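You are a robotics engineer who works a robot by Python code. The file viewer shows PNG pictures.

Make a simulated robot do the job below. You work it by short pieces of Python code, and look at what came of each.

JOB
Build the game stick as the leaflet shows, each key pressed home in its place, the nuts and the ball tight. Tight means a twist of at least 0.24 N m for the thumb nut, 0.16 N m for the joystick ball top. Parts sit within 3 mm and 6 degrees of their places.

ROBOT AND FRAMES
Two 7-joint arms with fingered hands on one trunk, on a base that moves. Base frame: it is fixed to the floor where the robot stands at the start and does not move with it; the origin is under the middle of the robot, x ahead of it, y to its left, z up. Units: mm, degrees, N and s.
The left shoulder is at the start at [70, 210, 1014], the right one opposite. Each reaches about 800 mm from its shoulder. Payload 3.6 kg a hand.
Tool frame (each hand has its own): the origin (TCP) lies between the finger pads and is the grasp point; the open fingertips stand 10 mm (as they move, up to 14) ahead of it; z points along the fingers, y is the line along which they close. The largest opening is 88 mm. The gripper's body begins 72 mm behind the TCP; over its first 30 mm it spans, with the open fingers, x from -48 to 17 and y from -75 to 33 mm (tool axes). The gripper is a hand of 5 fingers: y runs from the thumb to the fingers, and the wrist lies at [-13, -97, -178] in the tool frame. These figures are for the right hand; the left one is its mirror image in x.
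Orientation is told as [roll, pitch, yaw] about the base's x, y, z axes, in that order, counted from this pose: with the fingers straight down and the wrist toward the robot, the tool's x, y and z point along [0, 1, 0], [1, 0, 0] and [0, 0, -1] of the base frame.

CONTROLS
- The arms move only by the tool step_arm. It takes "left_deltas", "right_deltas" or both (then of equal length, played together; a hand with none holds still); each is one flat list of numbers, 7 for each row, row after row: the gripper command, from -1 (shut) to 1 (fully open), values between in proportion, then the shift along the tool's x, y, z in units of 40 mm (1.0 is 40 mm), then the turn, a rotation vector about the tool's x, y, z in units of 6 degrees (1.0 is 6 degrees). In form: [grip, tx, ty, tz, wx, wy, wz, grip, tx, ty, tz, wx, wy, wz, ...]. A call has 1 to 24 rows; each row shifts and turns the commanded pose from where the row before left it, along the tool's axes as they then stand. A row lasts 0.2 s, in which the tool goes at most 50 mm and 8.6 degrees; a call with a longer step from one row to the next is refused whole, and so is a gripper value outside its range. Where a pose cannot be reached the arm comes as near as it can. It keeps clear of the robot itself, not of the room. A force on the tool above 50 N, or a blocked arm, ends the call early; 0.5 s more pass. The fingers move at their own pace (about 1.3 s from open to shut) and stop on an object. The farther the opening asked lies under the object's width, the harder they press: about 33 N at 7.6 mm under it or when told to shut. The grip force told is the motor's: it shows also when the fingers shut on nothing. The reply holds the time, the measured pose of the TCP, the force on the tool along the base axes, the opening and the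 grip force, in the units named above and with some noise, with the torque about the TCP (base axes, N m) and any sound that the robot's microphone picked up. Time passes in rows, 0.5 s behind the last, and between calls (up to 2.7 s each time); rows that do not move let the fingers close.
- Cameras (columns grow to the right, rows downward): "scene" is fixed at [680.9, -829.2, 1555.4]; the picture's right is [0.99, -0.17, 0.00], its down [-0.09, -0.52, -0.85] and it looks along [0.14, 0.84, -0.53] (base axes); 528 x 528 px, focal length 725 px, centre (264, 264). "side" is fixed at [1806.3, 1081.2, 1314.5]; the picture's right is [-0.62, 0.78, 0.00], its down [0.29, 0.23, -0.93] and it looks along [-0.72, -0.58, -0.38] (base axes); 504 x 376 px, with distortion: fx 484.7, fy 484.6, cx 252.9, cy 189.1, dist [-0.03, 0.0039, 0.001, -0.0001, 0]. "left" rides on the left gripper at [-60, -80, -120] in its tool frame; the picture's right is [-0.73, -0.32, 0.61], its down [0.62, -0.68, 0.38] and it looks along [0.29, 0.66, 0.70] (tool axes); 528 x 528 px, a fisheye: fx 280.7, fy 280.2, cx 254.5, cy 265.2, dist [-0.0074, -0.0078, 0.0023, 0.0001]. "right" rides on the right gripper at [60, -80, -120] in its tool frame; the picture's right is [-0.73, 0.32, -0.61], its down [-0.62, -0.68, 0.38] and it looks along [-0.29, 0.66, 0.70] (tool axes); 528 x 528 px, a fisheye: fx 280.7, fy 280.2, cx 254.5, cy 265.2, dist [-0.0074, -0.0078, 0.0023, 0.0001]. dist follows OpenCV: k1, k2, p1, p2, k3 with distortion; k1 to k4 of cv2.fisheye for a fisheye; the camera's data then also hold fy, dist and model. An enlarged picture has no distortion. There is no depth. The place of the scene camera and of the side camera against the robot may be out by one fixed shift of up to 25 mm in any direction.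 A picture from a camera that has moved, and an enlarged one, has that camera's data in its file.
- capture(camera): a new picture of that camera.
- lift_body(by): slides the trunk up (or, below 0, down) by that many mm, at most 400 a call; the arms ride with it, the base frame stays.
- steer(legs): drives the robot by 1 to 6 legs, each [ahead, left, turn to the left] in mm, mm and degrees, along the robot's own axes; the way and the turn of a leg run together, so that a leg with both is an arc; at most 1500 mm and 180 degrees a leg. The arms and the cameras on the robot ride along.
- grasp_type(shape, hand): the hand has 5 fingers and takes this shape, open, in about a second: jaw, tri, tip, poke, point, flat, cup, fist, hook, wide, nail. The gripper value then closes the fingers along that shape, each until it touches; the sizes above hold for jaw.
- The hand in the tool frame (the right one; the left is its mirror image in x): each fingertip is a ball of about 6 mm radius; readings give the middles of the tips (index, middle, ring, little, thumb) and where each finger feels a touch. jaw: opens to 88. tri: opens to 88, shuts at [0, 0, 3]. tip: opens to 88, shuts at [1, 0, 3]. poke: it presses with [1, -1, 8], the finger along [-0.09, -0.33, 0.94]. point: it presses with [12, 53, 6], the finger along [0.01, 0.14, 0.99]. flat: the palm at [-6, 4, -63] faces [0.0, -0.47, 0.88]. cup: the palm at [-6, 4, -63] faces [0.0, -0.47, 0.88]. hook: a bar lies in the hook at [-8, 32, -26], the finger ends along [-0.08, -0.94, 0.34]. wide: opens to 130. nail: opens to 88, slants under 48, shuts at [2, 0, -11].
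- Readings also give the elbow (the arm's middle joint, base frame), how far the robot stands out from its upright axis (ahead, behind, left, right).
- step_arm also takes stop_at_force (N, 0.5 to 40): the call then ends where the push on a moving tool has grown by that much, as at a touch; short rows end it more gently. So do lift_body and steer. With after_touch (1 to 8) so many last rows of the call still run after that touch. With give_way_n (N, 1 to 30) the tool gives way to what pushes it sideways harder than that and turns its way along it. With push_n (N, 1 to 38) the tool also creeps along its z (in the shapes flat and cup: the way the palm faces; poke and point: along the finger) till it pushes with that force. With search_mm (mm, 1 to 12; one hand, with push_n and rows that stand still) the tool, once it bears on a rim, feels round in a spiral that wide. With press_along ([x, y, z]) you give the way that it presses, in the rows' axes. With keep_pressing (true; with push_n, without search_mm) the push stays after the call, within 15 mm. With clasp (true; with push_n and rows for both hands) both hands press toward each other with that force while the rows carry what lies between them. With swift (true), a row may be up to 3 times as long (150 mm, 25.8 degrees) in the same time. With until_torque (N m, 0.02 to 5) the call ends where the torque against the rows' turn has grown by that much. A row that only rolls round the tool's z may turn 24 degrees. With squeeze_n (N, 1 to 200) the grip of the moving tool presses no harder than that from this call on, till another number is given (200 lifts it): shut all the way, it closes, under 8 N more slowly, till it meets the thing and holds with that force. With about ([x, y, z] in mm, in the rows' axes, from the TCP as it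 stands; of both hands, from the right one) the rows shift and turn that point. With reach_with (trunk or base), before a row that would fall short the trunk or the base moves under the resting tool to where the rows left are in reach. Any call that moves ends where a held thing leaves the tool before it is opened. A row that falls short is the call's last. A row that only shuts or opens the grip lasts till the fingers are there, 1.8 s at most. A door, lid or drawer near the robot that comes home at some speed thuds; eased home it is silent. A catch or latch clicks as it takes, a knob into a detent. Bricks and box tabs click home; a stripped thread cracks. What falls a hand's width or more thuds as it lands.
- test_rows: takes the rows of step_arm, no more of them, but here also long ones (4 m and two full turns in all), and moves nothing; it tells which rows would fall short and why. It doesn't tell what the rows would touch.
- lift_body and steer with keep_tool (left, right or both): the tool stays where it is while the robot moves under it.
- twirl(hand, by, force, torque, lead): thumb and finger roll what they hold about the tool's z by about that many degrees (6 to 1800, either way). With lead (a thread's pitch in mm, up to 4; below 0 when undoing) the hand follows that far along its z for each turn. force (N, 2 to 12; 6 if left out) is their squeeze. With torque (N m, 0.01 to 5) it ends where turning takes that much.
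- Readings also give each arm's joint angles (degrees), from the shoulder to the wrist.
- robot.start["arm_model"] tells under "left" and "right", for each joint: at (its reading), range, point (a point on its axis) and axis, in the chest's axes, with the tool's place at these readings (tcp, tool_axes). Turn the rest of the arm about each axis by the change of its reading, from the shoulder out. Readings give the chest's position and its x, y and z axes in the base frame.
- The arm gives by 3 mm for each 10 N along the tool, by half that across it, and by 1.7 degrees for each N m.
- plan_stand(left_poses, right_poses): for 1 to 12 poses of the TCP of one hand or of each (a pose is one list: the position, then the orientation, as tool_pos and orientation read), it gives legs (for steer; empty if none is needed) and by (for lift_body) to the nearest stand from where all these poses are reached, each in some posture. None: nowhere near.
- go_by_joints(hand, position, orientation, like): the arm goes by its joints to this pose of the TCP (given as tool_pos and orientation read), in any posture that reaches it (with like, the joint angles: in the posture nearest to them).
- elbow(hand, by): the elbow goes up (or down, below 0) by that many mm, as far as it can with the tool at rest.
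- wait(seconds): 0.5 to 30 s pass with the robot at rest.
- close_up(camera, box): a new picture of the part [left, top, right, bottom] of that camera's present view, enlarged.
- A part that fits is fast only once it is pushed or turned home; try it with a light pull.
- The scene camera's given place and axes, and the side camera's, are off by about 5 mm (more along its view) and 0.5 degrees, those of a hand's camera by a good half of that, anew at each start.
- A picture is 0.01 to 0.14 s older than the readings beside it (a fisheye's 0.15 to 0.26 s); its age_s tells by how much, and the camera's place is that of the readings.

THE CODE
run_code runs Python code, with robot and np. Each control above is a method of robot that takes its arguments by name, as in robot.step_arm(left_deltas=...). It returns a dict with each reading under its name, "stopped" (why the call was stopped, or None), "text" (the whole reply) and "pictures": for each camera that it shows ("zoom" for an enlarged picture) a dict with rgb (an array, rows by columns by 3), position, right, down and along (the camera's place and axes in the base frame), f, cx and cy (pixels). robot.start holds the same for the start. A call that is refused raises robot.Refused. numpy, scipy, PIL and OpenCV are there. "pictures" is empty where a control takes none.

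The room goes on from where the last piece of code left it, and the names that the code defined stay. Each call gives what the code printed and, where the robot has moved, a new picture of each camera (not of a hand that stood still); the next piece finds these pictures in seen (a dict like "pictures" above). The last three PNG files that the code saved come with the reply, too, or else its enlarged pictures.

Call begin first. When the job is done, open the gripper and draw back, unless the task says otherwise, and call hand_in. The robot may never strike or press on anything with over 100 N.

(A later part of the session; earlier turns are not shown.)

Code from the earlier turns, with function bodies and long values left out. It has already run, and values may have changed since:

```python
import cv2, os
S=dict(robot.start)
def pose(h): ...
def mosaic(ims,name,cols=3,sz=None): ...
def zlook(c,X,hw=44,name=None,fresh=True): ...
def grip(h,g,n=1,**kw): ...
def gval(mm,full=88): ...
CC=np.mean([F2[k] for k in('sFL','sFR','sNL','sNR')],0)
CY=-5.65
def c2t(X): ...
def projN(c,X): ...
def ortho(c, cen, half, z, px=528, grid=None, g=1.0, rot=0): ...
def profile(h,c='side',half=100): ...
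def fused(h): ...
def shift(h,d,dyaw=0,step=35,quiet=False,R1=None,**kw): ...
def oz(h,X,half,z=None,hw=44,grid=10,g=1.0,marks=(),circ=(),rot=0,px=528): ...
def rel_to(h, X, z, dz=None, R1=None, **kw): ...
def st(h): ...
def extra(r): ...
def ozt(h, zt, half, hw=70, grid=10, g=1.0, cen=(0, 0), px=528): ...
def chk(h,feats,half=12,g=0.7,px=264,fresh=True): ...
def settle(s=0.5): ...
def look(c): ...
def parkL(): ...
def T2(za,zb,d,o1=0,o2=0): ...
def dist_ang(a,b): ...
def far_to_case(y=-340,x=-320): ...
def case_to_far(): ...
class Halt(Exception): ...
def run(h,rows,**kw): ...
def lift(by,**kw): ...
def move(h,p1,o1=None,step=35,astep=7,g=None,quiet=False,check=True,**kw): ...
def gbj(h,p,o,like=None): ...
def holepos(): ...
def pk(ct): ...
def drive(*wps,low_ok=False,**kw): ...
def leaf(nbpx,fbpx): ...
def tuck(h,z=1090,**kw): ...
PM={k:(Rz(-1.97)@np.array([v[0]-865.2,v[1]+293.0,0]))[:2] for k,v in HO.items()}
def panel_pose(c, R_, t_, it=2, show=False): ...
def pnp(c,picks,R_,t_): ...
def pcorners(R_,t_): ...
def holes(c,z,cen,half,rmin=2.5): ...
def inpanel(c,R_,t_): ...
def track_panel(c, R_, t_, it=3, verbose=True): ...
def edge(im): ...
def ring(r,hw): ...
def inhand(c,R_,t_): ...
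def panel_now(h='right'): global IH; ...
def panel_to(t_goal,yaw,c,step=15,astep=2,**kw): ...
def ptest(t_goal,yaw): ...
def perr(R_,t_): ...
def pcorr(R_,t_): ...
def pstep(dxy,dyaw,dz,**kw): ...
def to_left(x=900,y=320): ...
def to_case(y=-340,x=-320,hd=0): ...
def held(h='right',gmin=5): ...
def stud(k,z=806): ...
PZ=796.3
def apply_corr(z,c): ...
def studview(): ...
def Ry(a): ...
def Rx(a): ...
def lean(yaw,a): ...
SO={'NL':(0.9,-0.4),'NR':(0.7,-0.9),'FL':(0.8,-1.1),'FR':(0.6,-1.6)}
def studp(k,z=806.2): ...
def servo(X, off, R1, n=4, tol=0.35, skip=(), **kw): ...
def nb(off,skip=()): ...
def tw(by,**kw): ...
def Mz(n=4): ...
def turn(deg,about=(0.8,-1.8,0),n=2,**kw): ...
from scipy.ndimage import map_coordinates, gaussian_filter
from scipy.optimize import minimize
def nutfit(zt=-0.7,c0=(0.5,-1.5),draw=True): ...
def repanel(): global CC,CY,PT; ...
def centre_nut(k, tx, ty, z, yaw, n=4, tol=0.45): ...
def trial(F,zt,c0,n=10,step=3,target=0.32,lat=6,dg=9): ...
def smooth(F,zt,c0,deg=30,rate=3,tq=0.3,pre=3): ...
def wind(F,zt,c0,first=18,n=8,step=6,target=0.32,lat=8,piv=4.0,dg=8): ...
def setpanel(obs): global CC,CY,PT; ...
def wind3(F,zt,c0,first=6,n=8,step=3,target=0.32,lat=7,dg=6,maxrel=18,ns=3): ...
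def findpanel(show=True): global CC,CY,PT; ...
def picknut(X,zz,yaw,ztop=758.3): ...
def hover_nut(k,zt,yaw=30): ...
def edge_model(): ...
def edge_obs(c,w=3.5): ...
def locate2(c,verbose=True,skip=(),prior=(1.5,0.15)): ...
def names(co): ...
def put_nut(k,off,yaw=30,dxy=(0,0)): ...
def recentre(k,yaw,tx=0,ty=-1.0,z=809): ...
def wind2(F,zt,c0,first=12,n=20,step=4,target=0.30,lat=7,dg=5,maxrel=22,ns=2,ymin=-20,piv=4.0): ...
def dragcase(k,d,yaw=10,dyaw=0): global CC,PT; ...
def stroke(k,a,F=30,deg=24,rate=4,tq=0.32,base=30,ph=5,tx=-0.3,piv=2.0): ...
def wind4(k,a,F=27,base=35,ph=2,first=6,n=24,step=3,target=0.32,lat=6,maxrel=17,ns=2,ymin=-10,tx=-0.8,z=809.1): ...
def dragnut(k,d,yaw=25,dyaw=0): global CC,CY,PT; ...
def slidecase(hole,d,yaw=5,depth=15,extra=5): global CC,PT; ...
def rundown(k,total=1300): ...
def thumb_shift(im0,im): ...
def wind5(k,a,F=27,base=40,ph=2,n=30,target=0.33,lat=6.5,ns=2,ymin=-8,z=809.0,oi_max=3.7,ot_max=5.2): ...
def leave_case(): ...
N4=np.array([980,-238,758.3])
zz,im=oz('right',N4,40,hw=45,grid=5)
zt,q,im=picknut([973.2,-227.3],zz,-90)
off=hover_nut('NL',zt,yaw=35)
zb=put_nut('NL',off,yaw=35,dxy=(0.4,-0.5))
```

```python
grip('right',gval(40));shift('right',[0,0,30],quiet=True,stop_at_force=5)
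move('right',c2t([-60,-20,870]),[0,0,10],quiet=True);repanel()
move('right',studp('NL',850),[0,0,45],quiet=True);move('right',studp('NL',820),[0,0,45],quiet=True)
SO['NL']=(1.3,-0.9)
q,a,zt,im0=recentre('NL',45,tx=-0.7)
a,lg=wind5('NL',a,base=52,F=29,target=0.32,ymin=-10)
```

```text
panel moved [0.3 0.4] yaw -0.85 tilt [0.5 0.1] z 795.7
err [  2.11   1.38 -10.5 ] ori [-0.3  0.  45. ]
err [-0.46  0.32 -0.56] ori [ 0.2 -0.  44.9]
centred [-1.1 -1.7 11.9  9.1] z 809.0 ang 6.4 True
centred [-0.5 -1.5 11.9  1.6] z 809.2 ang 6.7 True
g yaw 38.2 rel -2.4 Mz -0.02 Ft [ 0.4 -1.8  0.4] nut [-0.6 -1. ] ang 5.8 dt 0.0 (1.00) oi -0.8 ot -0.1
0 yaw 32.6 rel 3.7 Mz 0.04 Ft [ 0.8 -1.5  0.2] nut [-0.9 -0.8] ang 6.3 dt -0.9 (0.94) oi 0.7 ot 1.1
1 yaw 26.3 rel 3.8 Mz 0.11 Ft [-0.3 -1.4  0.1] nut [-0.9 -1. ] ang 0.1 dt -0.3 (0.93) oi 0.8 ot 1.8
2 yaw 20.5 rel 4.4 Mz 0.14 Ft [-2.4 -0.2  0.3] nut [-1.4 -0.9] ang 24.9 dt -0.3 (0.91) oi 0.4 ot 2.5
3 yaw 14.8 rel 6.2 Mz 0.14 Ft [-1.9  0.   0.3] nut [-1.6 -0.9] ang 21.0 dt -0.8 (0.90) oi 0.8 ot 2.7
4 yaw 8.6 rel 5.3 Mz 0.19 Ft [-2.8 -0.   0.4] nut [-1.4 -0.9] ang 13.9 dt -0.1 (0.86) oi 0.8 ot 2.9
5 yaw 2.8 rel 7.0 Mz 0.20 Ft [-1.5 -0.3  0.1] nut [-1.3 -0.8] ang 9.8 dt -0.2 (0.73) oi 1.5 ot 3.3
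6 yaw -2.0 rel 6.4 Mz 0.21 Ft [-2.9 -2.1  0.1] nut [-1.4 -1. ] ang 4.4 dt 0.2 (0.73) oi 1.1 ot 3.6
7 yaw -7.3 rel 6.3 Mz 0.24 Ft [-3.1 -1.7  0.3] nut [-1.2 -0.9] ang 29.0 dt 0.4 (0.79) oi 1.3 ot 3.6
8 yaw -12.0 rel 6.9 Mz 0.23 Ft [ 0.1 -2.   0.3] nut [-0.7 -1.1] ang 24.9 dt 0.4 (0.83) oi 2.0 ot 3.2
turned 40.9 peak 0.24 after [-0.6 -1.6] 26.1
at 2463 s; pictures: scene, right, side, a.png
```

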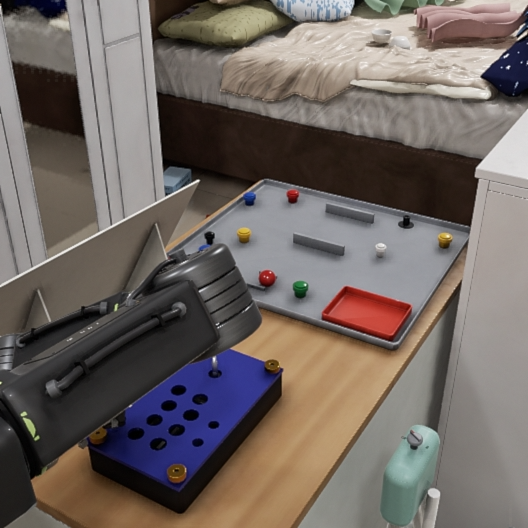

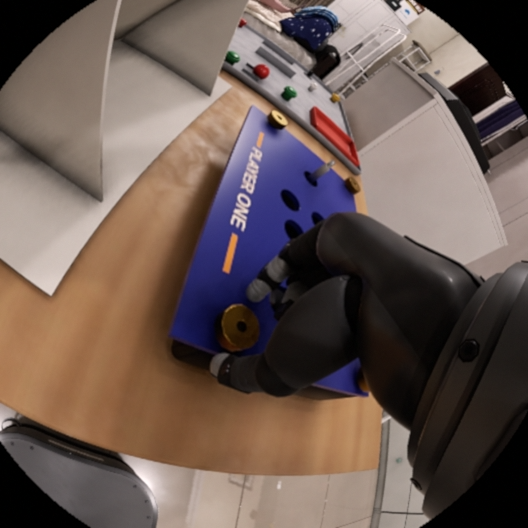

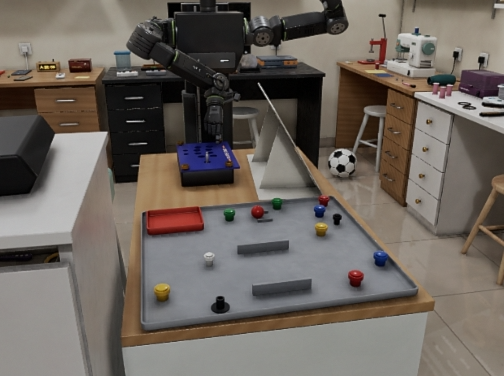

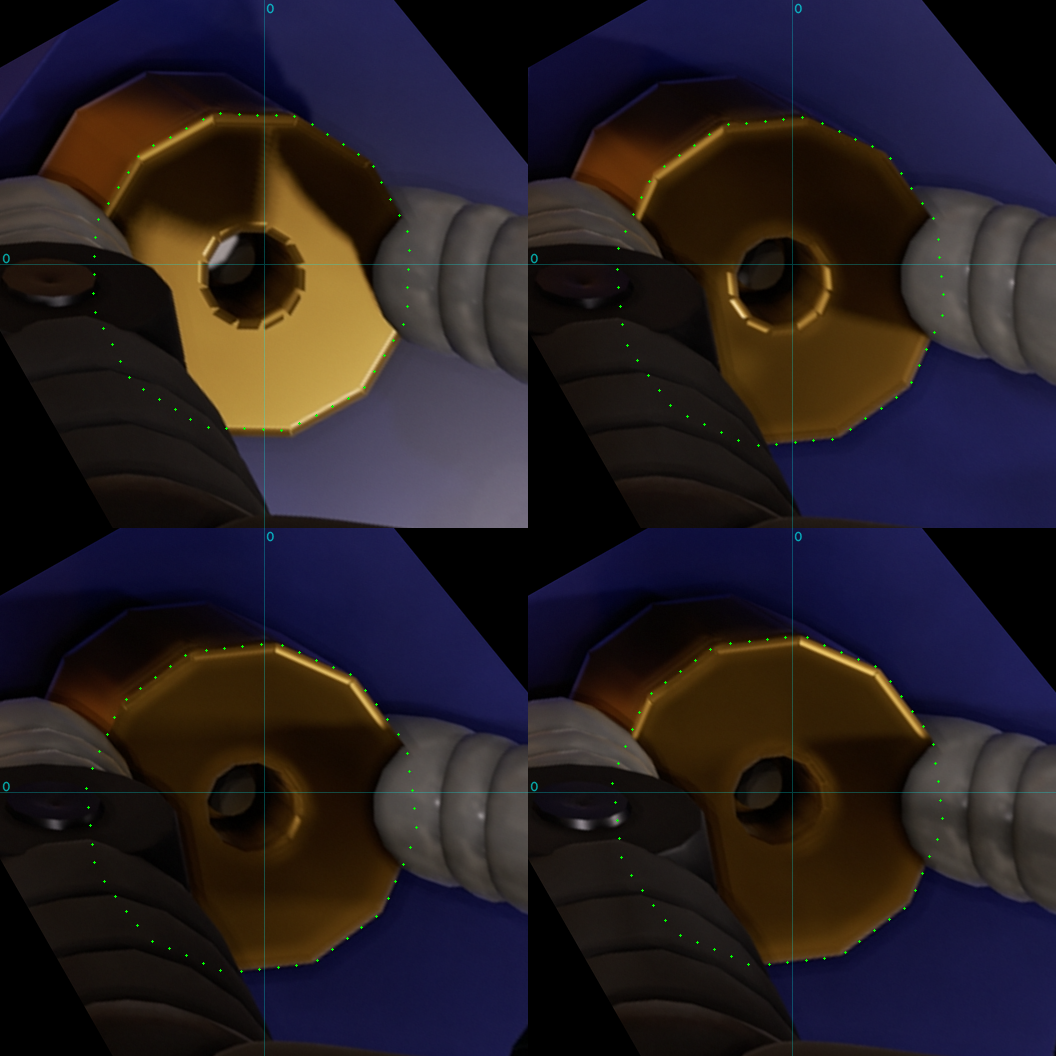

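```python
a,lg=wind5('NL',a,base=45,F=30,target=0.32,ymin=-12)
```

```text
centred [-1.  -1.  12.2  2.2] z 809.7 ang 25.8 True
g yaw 58.0 rel -2.2 Mz -0.01 Ft [-0.3 -2.2  0.1] nut [-1.  -0.3] ang 25.8 dt 0.0 (1.00) oi -1.2 ot 0.3
0 yaw 52.3 rel 3.5 Mz 0.05 Ft [ 2.5 -0.9 -0.1] nut [-0.8 -0.4] ang 25.8 dt -1.0 (0.96) oi 0.8 ot 0.9
1 yaw 46.8 rel 8.5 Mz 0.15 Ft [ 1.3 -1.5  0. ] nut [-1.1 -0.7] ang 25.3 dt -1.7 (0.92) oi 2.0 ot 2.1
2 yaw 40.8 rel 9.9 Mz 0.24 Ft [-2.   0.7 -0.1] nut [-1.9 -0.1] ang 20.7 dt -1.6 (0.87) oi 1.7 ot 3.4
3 yaw 36.3 rel 8.8 Mz 0.28 Ft [-4.2  0.   0.3] nut [-1.6 -0.2] ang 15.1 dt -0.6 (0.89) oi 1.7 ot 3.7
4 yaw 32.3 rel 8.7 Mz 0.27 Ft [-2.7  0.  -0.1] nut [-1.1 -0.3] ang 11.0 dt -0.5 (0.89) oi 2.1 ot 3.4
5 yaw 28.3 rel 9.6 Mz 0.31 Ft [-1.6 -0.8  0.3] nut [-0.8 -0.4] ang 7.9 dt -0.3 (0.90) oi 2.6 ot 3.5
6 yaw 24.8 rel 9.3 Mz 0.32 Ft [-1.5 -2.8  1.7] nut [-1.  -0.8] ang 4.1 dt -0.3 (0.91) oi 2.4 ot 3.6
7 yaw 21.5 rel 9.4 Mz 0.31 Ft [-1.5 -2.2  0.5] nut [-1.1 -0.6] ang 0.9 dt -0.3 (0.89) oi 2.3 ot 3.8
8 yaw 18.1 rel 10.8 Mz 0.35 Ft [-1.9 -0.6  0.2] nut [-1.1 -0.5] ang 28.9 dt -0.4 (0.90) oi 2.7 ot 4.1
turned 26.9 peak 0.35 after [-1.2 -1.2] 29.6
at 2498 s; pictures: scene, right, side, a.png
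```

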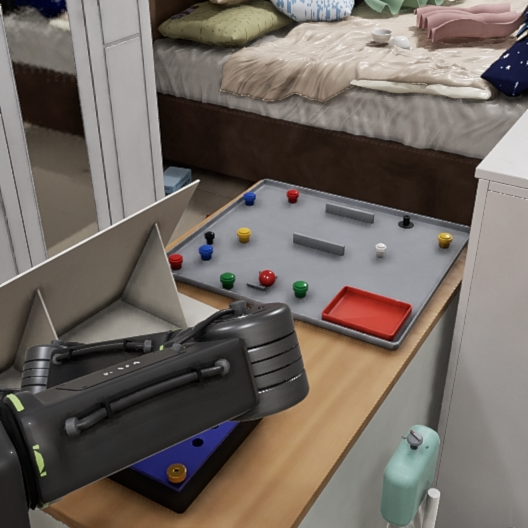

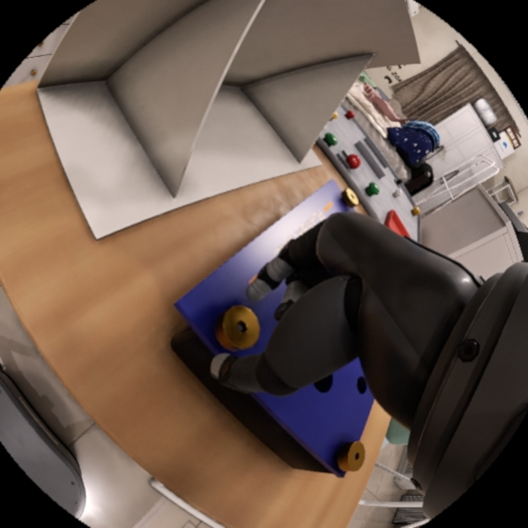

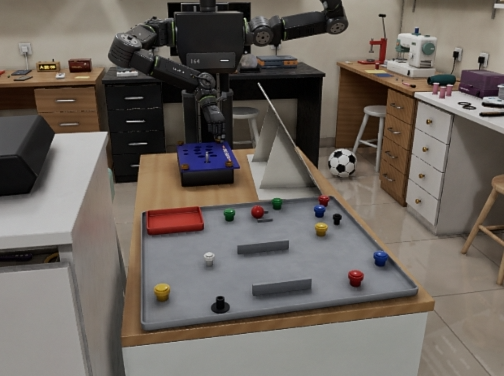

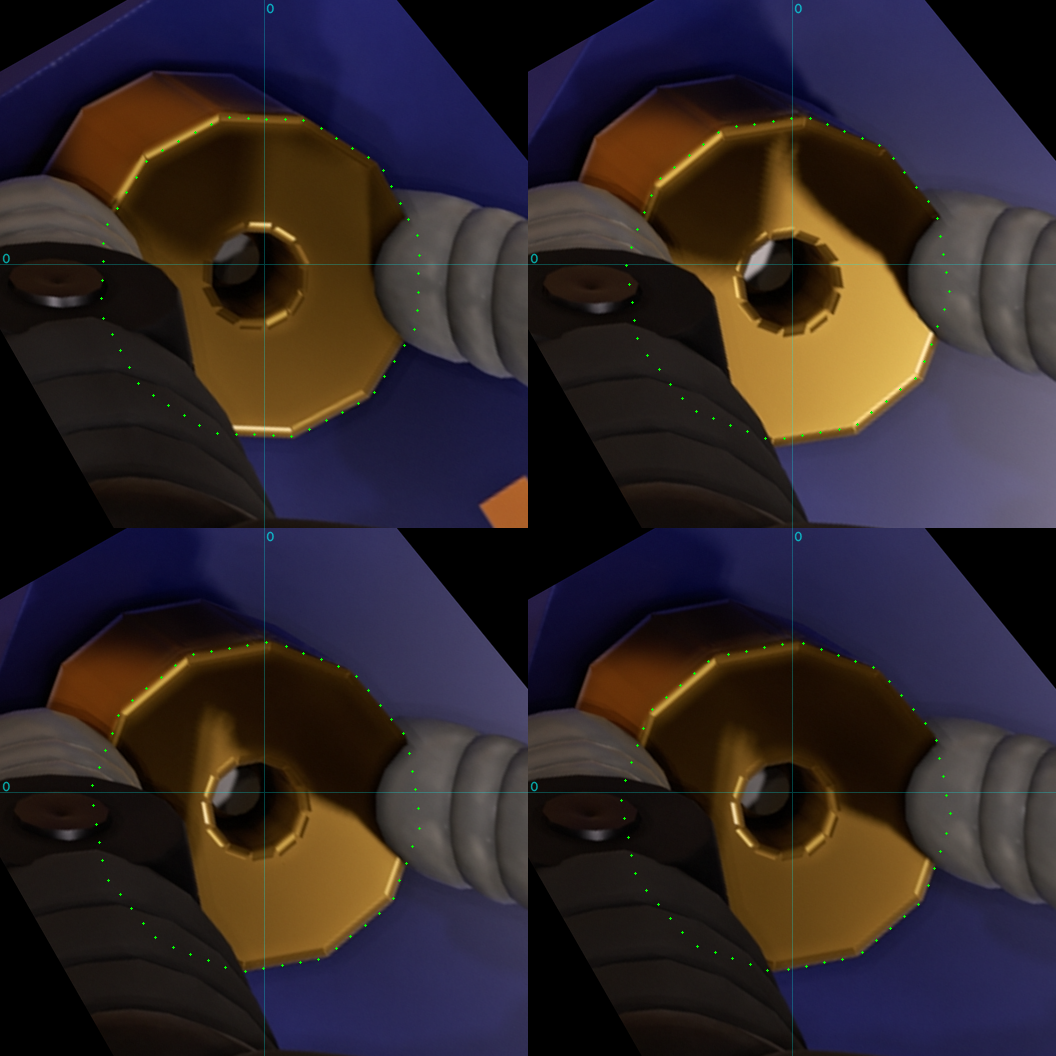

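```python
NUTANG={'NL':28.3,'FL':7.6,'FR':8.4,'NR':2.8}
shift('right',[0,0,60],quiet=True,stop_at_force=4)
move('right',c2t([-30,-60,880]),[0,0,10],quiet=True);repanel();print(CC,CY)
leave_case()
import os,glob
print(os.getcwd(),[f for f in glob.glob('*') if not f[0].isdigit()][:40],len(glob.glob('*')))
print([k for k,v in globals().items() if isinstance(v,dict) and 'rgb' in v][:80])
```

```text
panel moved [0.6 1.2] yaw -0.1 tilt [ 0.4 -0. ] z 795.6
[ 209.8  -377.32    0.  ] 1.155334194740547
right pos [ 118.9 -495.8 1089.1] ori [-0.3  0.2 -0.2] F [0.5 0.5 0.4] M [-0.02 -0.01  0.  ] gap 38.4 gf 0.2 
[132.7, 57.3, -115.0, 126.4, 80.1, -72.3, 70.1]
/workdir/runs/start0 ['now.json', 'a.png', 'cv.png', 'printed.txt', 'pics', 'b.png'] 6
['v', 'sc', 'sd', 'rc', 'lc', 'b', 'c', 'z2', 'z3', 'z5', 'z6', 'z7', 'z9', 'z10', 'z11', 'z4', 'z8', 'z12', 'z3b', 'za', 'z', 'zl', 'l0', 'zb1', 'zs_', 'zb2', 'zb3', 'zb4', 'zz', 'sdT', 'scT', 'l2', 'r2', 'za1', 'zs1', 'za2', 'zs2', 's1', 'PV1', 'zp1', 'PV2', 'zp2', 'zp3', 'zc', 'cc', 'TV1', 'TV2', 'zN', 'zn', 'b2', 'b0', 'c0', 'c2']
at 2507 s; pictures: scene, right, side
```

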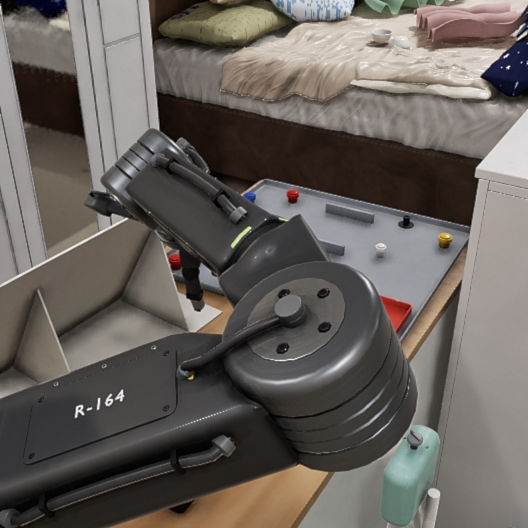

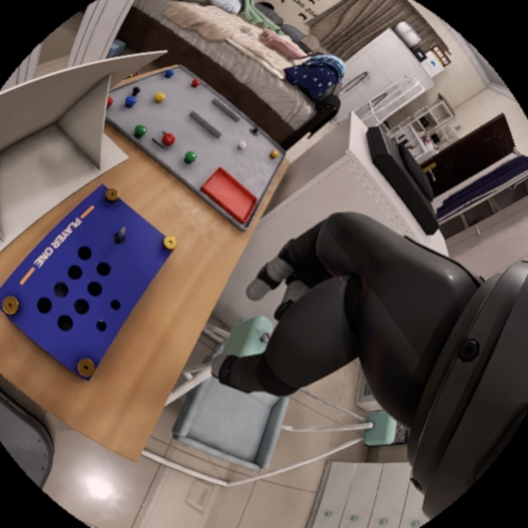

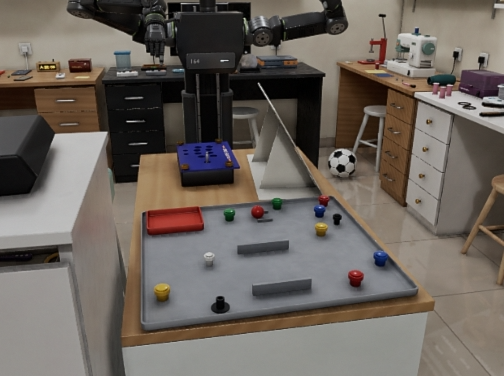

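```python
mosaic([globals()[k]['rgb'] for k in ('z6','z7','z8','z9','z10','z11')],'a.png',3)
```

```text
at 2507 s; pictures: a.png
```

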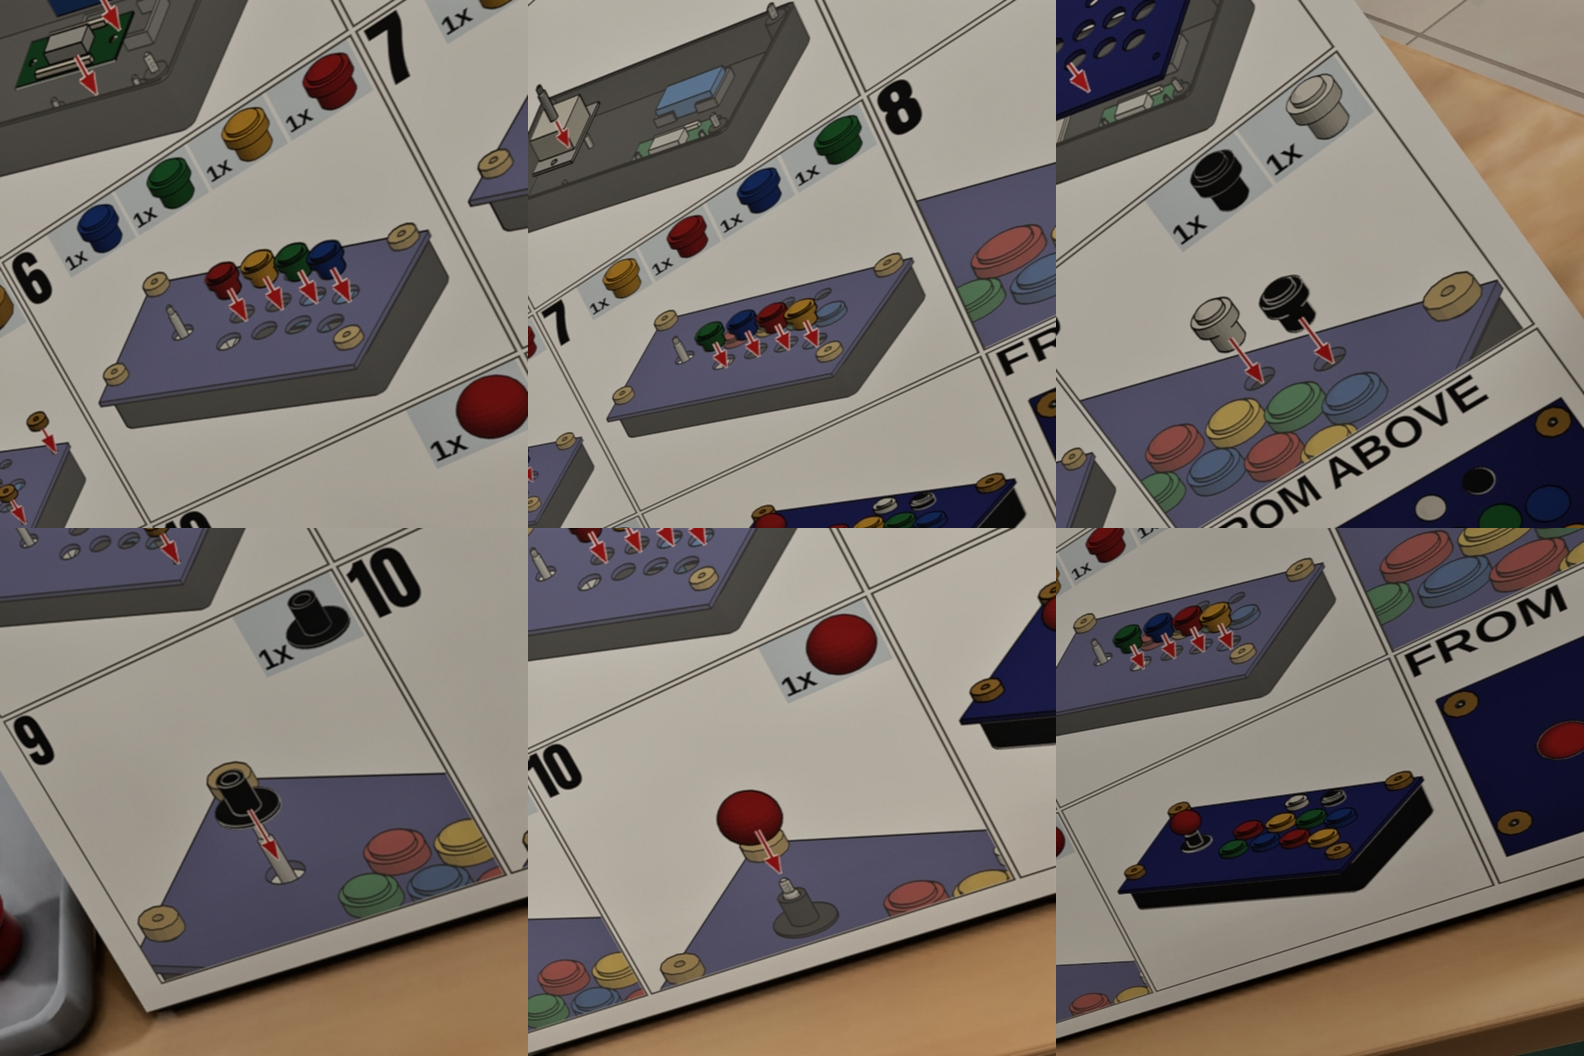

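```python
to_left(x=1060,y=370)
K=np.array([958,-138,772.])
move('right',[958,-138,830],[0,0,-90])
zz,im=oz('right',K,40,hw=45,grid=5);print(zz['tool'][0],S['right_joint angles'])
b=zlook('side',K-[0,0,12],9);b2=zlook('scene',K-[0,0,12],14)
mosaic([im,look('right')['rgb'],b['rgb'],b2['rgb']],'a.png',2)
```

```text
base [907. 439.] heading -87.7 chest z 1150.1 stop None
base [1063.  372.] heading -90.2 chest z 1151.1 stop None
right pos [ 959.9 -133.5  829.6] ori [ -0.3   0.1 -90.2] F [-0.2  0.2 -0.3] M [ 0.04  0.03 -0.02] gap 38.2 gf 0.0 
[ 960.03 -134.54  829.33] [96.0, 32.6, -124.7, 113.5, 38.7, -61.2, 103.9]
at 2527 s; pictures: scene, right, left, side, a.png
```

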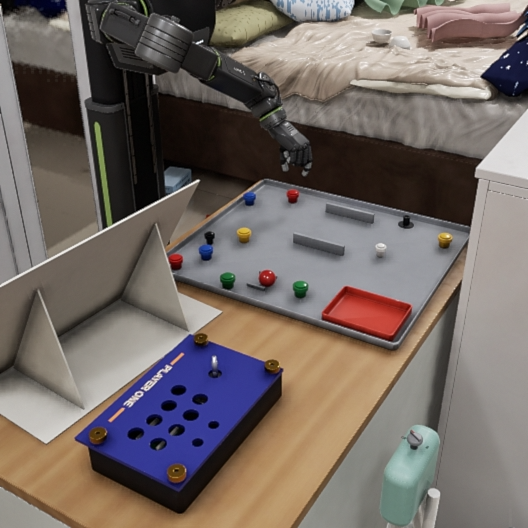

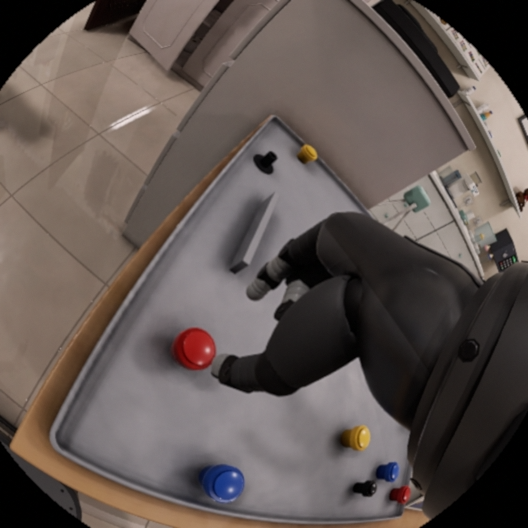

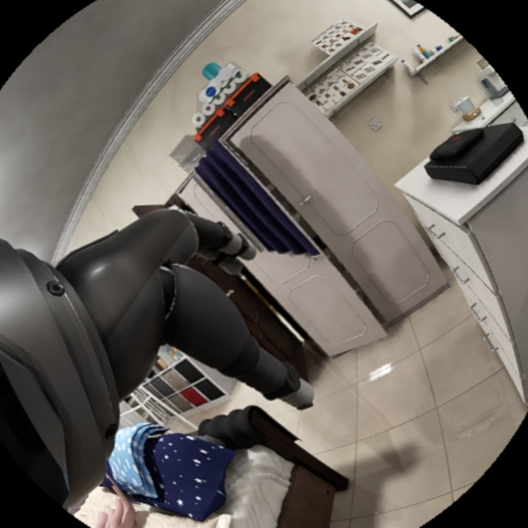

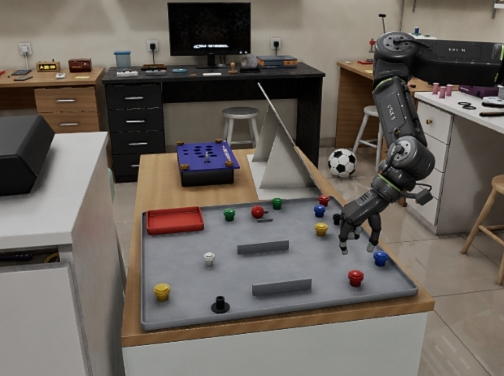

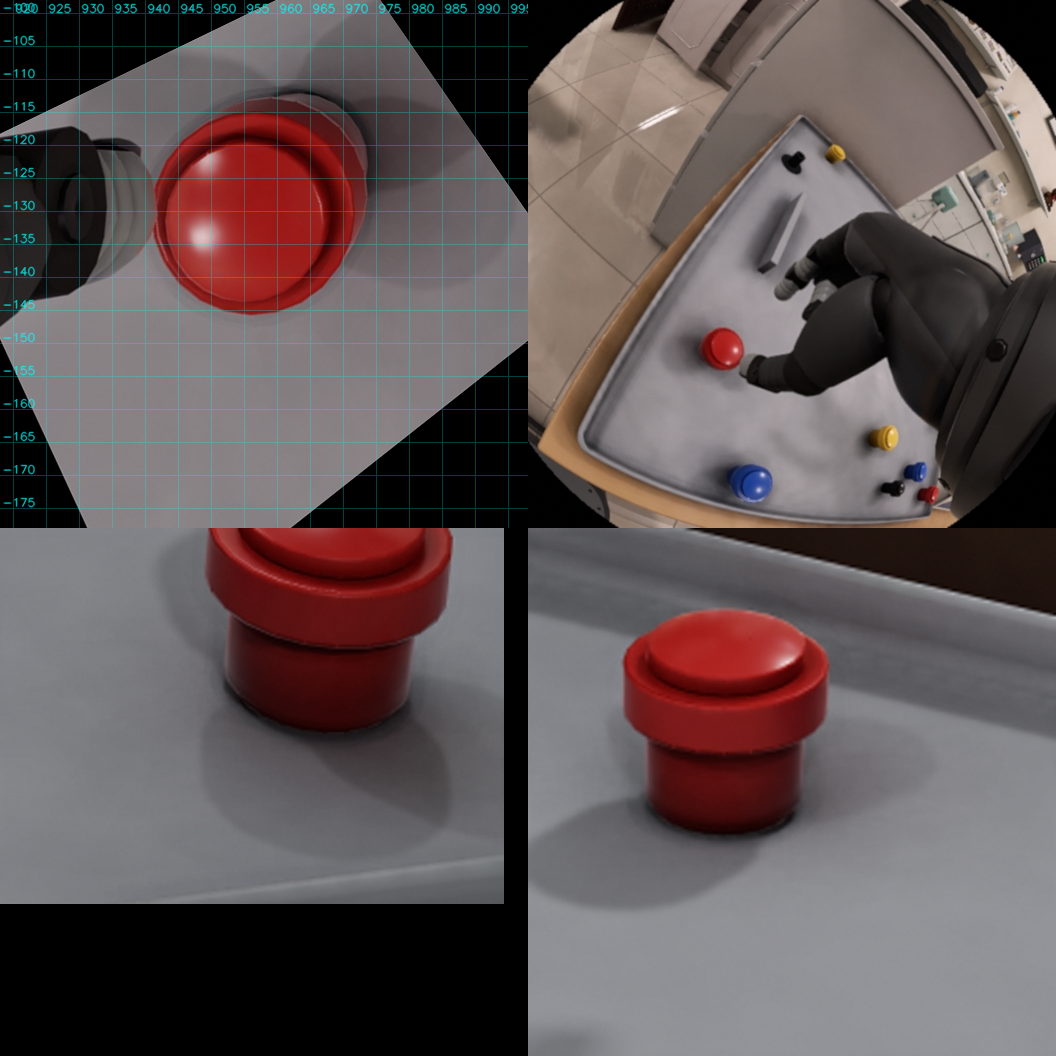

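```python
KB=dict(rc=15.0,hc=7.3,rb=11.3,hb=15.8)   # big key
def toolpic(X,hw):
    zz=zlook('right',X,hw,fresh=False);p,R=zz['tool'];t=dict(zz);t['position']=R.T@(zz['position']-p)
    for k in('right','down','along'): t[k]=R.T@zz[k]
    return zz,t
def keyfit(zt,K=KB,c0=(0,-1),free=False,span=2.0,x0=None,hw=44):
    # zt: tool z of the collar's top. returns x,y,z of the collar's top centre and the shift of the bottom (dx,dy)
    c=look('right');p,R=c['tool'];zz,t=toolpic(p+R@[c0[0],c0[1],zt+8],hw)
    g=np.log(zz['rgb'].astype(float)+12);gx=gaussian_filter(g,(1.3,1.3,0),order=(0,1,0));gy=gaussian_filter(g,(1.3,1.3,0),order=(1,0,0))
    ac=np.arctan2(t['position'][1]-c0[1],t['position'][0]-c0[0]);H=K['hc']+K['hb']
    arcs=[(K['rc']-0.1,0.15,np.radians(np.arange(100,261,5))),(K['rc']-0.1,K['hc']-0.15,np.radians(np.arange(-75,86,5))),(K['rb']-0.15,H-K.get('ch',0.6),np.radians(np.arange(-70,81,5)))]
    P=[];W=[]
    for r_a,h,an in arcs:
        an=an+ac;Q=np.c_[r_a*np.cos(an),r_a*np.sin(an),np.full(len(an),h)];Tn=np.c_[-np.sin(an),np.cos(an),0*an]
        P.append(np.c_[Q,Tn])
    P=np.vstack(P)
    def pts(q):
        X=P[:,:3]+q[:3];X[:,:2]+=np.outer(P[:,2]/H,q[3:5]);X[:,2]-=P[:,:2]@q[3:5]/H
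        u=projN(t,X);v=projN(t,X+0.1*P[:,3:])-u;v/=np.linalg.norm(v,axis=1)[:,None];return u,np.c_[v[:,1],-v[:,0]]
    def score(q):
        u,n=pts(q);d=0
        for ch in range(3): d=d+(map_coordinates(gx[...,ch],u.T[::-1],order=1)*n[:,0]+map_coordinates(gy[...,ch],u.T[::-1],order=1)*n[:,1])**2
        return -np.mean(np.sqrt(np.sqrt(d)+1e-4))
    full=(lambda v:np.array(v)) if free else (lambda v:np.array([v[0],v[1],zt,0,0]))
    pen=(lambda q:0.004*(q[2]-zt)**2+0.001*(q[3]**2+q[4]**2)) if free else (lambda q:0)
    st_=sorted([(score(np.array([c0[0]+dx,c0[1]+dy,zt,0,0])),dx,dy) for dx in np.arange(-span,span+.01,0.4) for dy in np.arange(-span,span+.01,0.4)])[:3]
    out=[]
    for s,dx,dy in st_:
        v=np.array([c0[0]+dx,c0[1]+dy]+([zt,0,0] if free else []))
        out.append(minimize(lambda v:score(full(v))+pen(full(v)),v,method='Nelder-Mead',options=dict(initial_simplex=v+np.r_[np.zeros((1,len(v))),0.5*np.eye(len(v))],xatol=.02,fatol=1e-5,maxfev=600)))
    b=min(out,key=lambda r:r.fun);q=full(b.x);im=zz['rgb'].copy()
    for u in pts(q)[0]: cv2.circle(im,(int(round(u[0])),int(round(u[1]))),1,(0,255,255),-1)
    return q,-b.fun,im,zz['tool']
grip('right',gval(46))
rel_to('right',[956.3,-130.2,785],zz,quiet=True)
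p,R=look('right')['tool'];q,s,im,T_=keyfit(p[2]-769.0,span=4);print(q.round(2),s,T_[0])
q,s,im2,T_=keyfit(p[2]-769.0,c0=q[:2],free=True);print(q.round(2),s)
mosaic([im,im2],'a.png',2)
```

```text
[-0.53 -0.78 14.58  0.    0.  ] 0.4227345251947603 [ 956.72 -132.59  783.58]
[-0.37 -0.83 14.35  0.13  0.01] 0.4316696921363302
at 2529 s; pictures: scene, right, side, a.png
```

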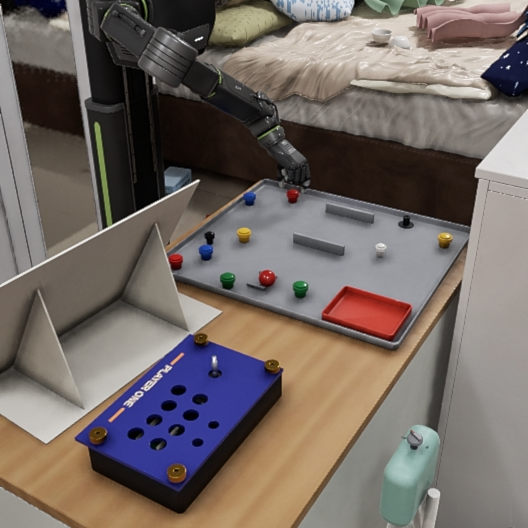

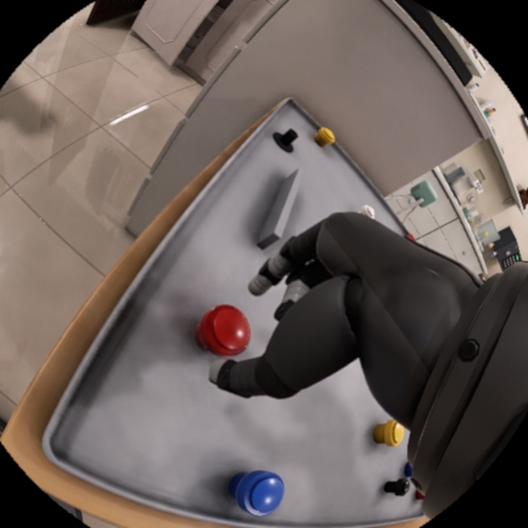

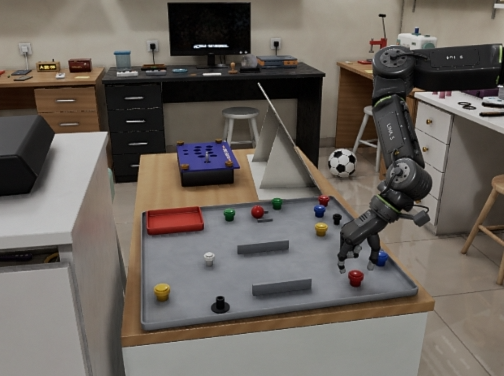

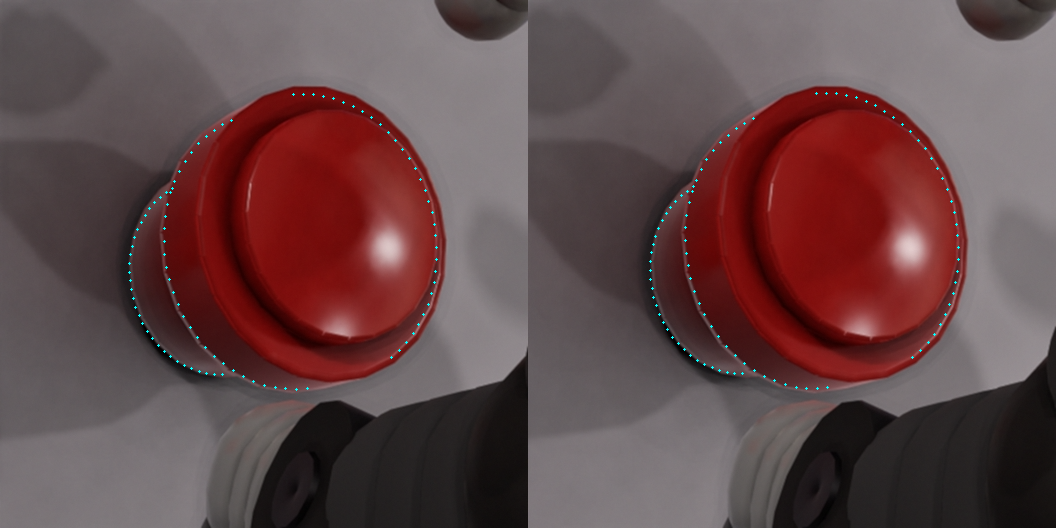

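```python
res_=[]
for rc_ in (15.4,15.6):
  for hc_,hb_,rb_ in ((7,16,11.75),(7.5,16.3,11.75),(8,16,11.75),(7,17,11.75),(7.5,16.3,11.4)):
    K_=dict(rc=rc_,hc=hc_,rb=rb_,hb=hb_);p,R=look('right')['tool'];zt_=783.6-(745.7+hc_+hb_)
    q,s,im,T_=keyfit(zt_,K=K_,c0=(-0.5,-0.8),span=0.8);res_.append((s,K_,q,im));print(K_,q.round(2),round(s,3))
res_.sort(key=lambda r:-r[0]);mosaic([r[3] for r in res_[:2]],'a.png',2)
```

```text
{'rc': 15.4, 'hc': 7, 'rb': 11.75, 'hb': 16} [-0.64 -0.18 14.9   0.    0.  ] 0.47
{'rc': 15.4, 'hc': 7.5, 'rb': 11.75, 'hb': 16.3} [-0.71 -0.3  14.1   0.    0.  ] 0.532
{'rc': 15.4, 'hc': 8, 'rb': 11.75, 'hb': 16} [-0.71 -0.29 13.9   0.    0.  ] 0.553
{'rc': 15.4, 'hc': 7, 'rb': 11.75, 'hb': 17} [-0.57 -0.6  13.9   0.    0.  ] 0.441
{'rc': 15.4, 'hc': 7.5, 'rb': 11.4, 'hb': 16.3} [-0.64 -0.46 14.1   0.    0.  ] 0.515
{'rc': 15.6, 'hc': 7, 'rb': 11.75, 'hb': 16} [-0.84 -0.14 14.9   0.    0.  ] 0.531
{'rc': 15.6, 'hc': 7.5, 'rb': 11.75, 'hb': 16.3} [-0.7  -0.28 14.1   0.    0.  ] 0.529
{'rc': 15.6, 'hc': 8, 'rb': 11.75, 'hb': 16} [-0.56 -0.54 13.9   0.    0.  ] 0.461
{'rc': 15.6, 'hc': 7, 'rb': 11.75, 'hb': 17} [-0.5  -0.61 13.9   0.    0.  ] 0.498
{'rc': 15.6, 'hc': 7.5, 'rb': 11.4, 'hb': 16.3} [-0.52 -0.55 14.1   0.    0.  ] 0.5
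at 2529 s; pictures: a.png
```

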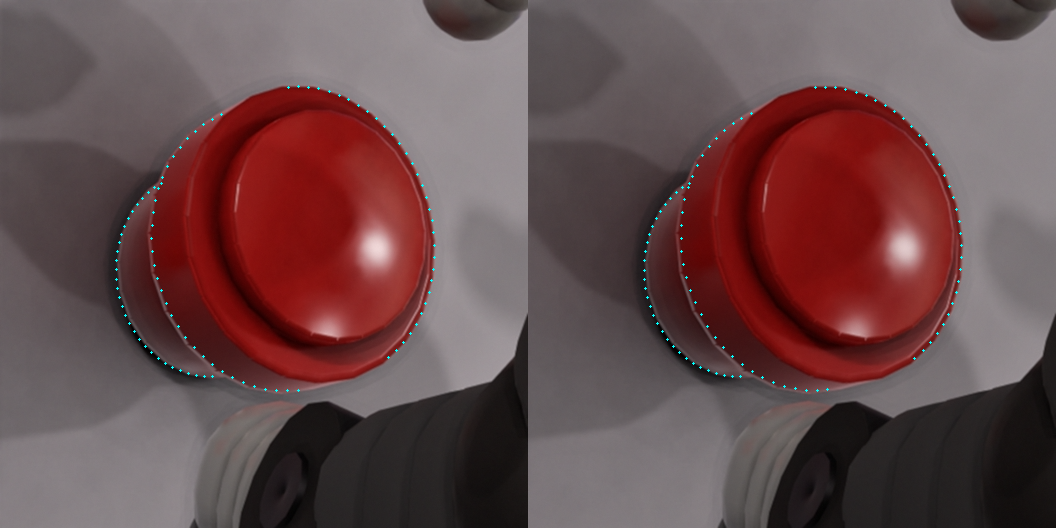

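```python
KB=dict(rc=15.45,hc=8.0,rb=11.7,hb=16.0)
def pickkey(K=KB,floor=745.7,F=6,dz=0.0):
    ztop=floor+K['hc']+K['hb'];zg=ztop-K['hc']/2+3.3+dz
    for i in range(5):
        p,R=look('right')['tool'];q,s,im,T_=keyfit(p[2]-ztop,K=K,c0=(0,-0.6),span=3.2 if i==0 else 2);p,R=T_
        d=R@np.array([q[0]-0.1,q[1]+0.8,0]);d[2]=zg-p[2];print('key at',q[:2].round(1),'s %.2f'%s,'dz %.1f'%d[2])
        if np.hypot(*d[:2])<0.65 and abs(d[2])<0.9: break
        if i==4: break
        if np.hypot(*d[:2])>2.2: d[2]=0 if abs(d[2])>5 else d[2]
        shift('right',d,quiet=True,stop_at_force=3)
    assert np.hypot(*d[:2])<1.6 and abs(d[2])<1.8 and s>0.3
    zt=p[2]-ztop
    grip('right',-1,squeeze_n=F);grip('right',-1,n=3)
    shift('right',[0,0,35],step=8,quiet=True)
    q,s,im,T_=keyfit(zt,K=K,c0=(0.1,-0.8),free=True);print('zt %.1f'%zt,'in hand',q.round(2),'s %.2f'%s,S['right_finger_gap'],S['right_touch'])
    return q,im
q,im=pickkey()
b=zlook('side',pose('right')[0]-[0,0,8],14)
mosaic([im,b['rgb']],'a.png',2)
```

```text
key at [-0.7 -0.3] s 0.55 dz -14.6
key at [ 1.  -0.4] s 0.53 dz -0.1
key at [-0.3 -1.8] s 0.56 dz -0.5
key at [ 0.9 -1. ] s 0.55 dz 0.8
key at [ 0.6 -0.9] s 0.56 dz -1.0
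zt 0.3 in hand [-0.04 -0.31  0.46 -0.24  0.54] s 0.46 24.4 [[-1.1, 15.1, 3.4], None, None, None, [0.3, -15.8, 2.9]]
at 2539 s; pictures: scene, right, side, a.png
```

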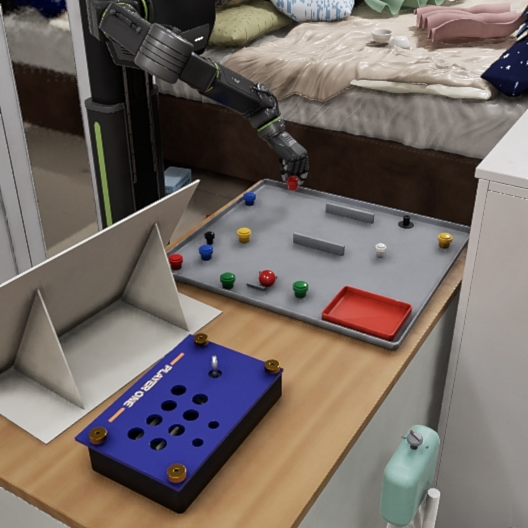

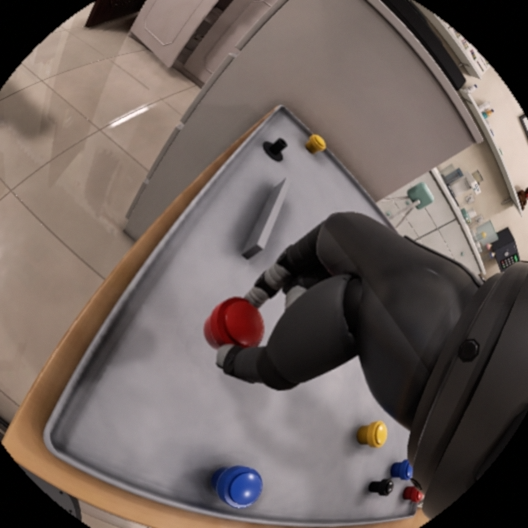

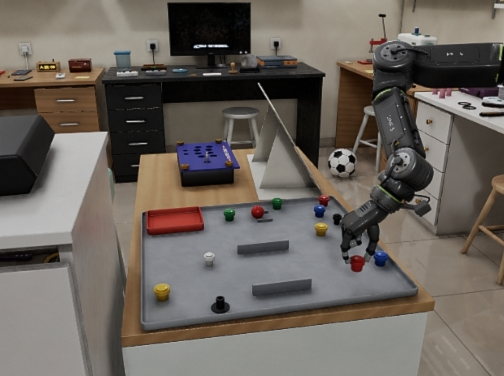

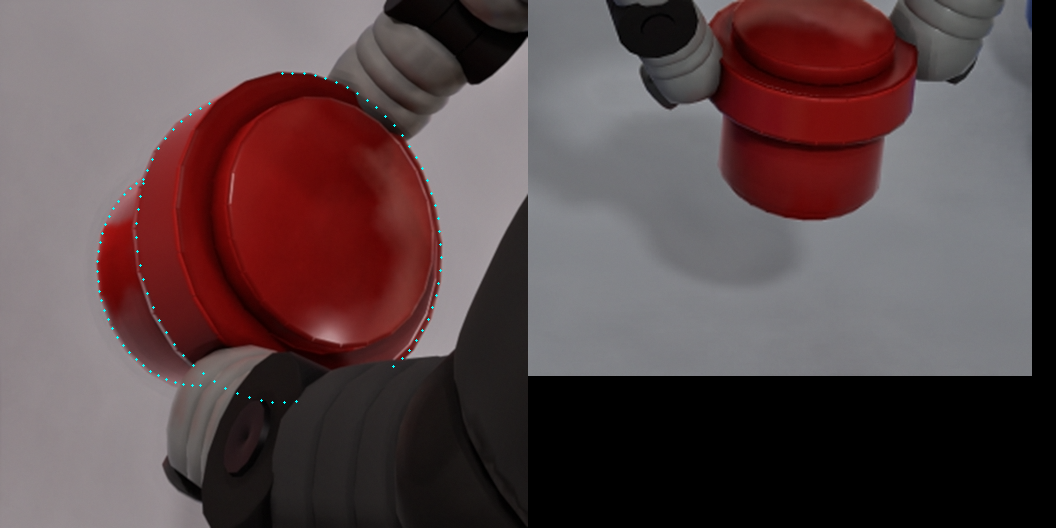

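```python
def holep(k,z=PZ): return c2t([PM[k][0],PM[k][1],z])
def carry_to_case(y=-330,x=-330):
    shift('right',[0,0,80],quiet=True);tuck('right')
    to_case(y=y,x=x)
    assert S['right_touch'][0] and S['right_touch'][4] and S['right_finger_gap']>5
def hover_key(k,q,yaw,K=KB):
    move('right',[205,-490,905],[0,0,yaw],quiet=True)
    q,s,im,T_=keyfit(q[2],K=K,c0=q[:2],free=True,span=1.2);print('in hand',q.round(2),'s %.2f'%s,S['right_touch'][0],S['right_touch'][4])
    off=np.array([q[0]+q[3],q[1]+q[4],q[2]+K['hc']+K['hb']])
    move('right',holep(k,870),[0,0,yaw],quiet=True)
    c=servo(holep(k,PZ+17),off,[0,0,yaw],tol=0.9,n=3,stop_at_force=3)
    c=servo(holep(k,PZ+2.5),off,[0,0,yaw],tol=0.5,n=4,stop_at_force=2.5)
    zz=zlook('right',holep(k,PZ+8),45,fresh=False)
    b=zlook('side',holep(k,PZ+10),12);b2=zlook('scene',holep(k,PZ+10),24)
    mosaic([im,zz['rgb'],b['rgb'],b2['rgb']],'a.png',2);return off,q
carry_to_case()
off,q=hover_key('B1',q,35)
```

```text
right pos [ 872.2  -95.6 1089.1] ori [  0.6   0.  -90. ] F [ 0.4  0.3 -0.2] M [-0.02 -0.01  0.  ] gap 24.3 gf 6.6 
base [-467.  402.] heading -90.9 chest z 1149.0 stop None
base [-455. -317.] heading 0.9 chest z 1150.2 stop None
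base [-331. -327.] heading 0.0 chest z 1149.5 stop None
in hand [ 0.24 -0.01  0.06 -0.15  0.31] s 0.48 [-0.4, 15.4, 2.8] [-0.1, -17.0, 2.4]
err [  2.51  -3.43 -31.74] ori [-0.2 -0.2 35. ]
err [ 0.8  -0.17  0.53] ori [-0.2  0.4 35. ]
err [  0.8   -0.18 -13.97] ori [-0.2  0.4 35. ]
err [-0.47  0.54 -0.71] ori [ 0.2 -0.2 35.1]
err [-0.4  -0.31  0.77] ori [ 0.2 -0.1 35.1]
err [-0.41  0.4  -0.29] ori [-0.3 -0.  35.1]
end [-0.55  0.01  0.33]
at 2574 s; pictures: scene, right, left, side, a.png
```

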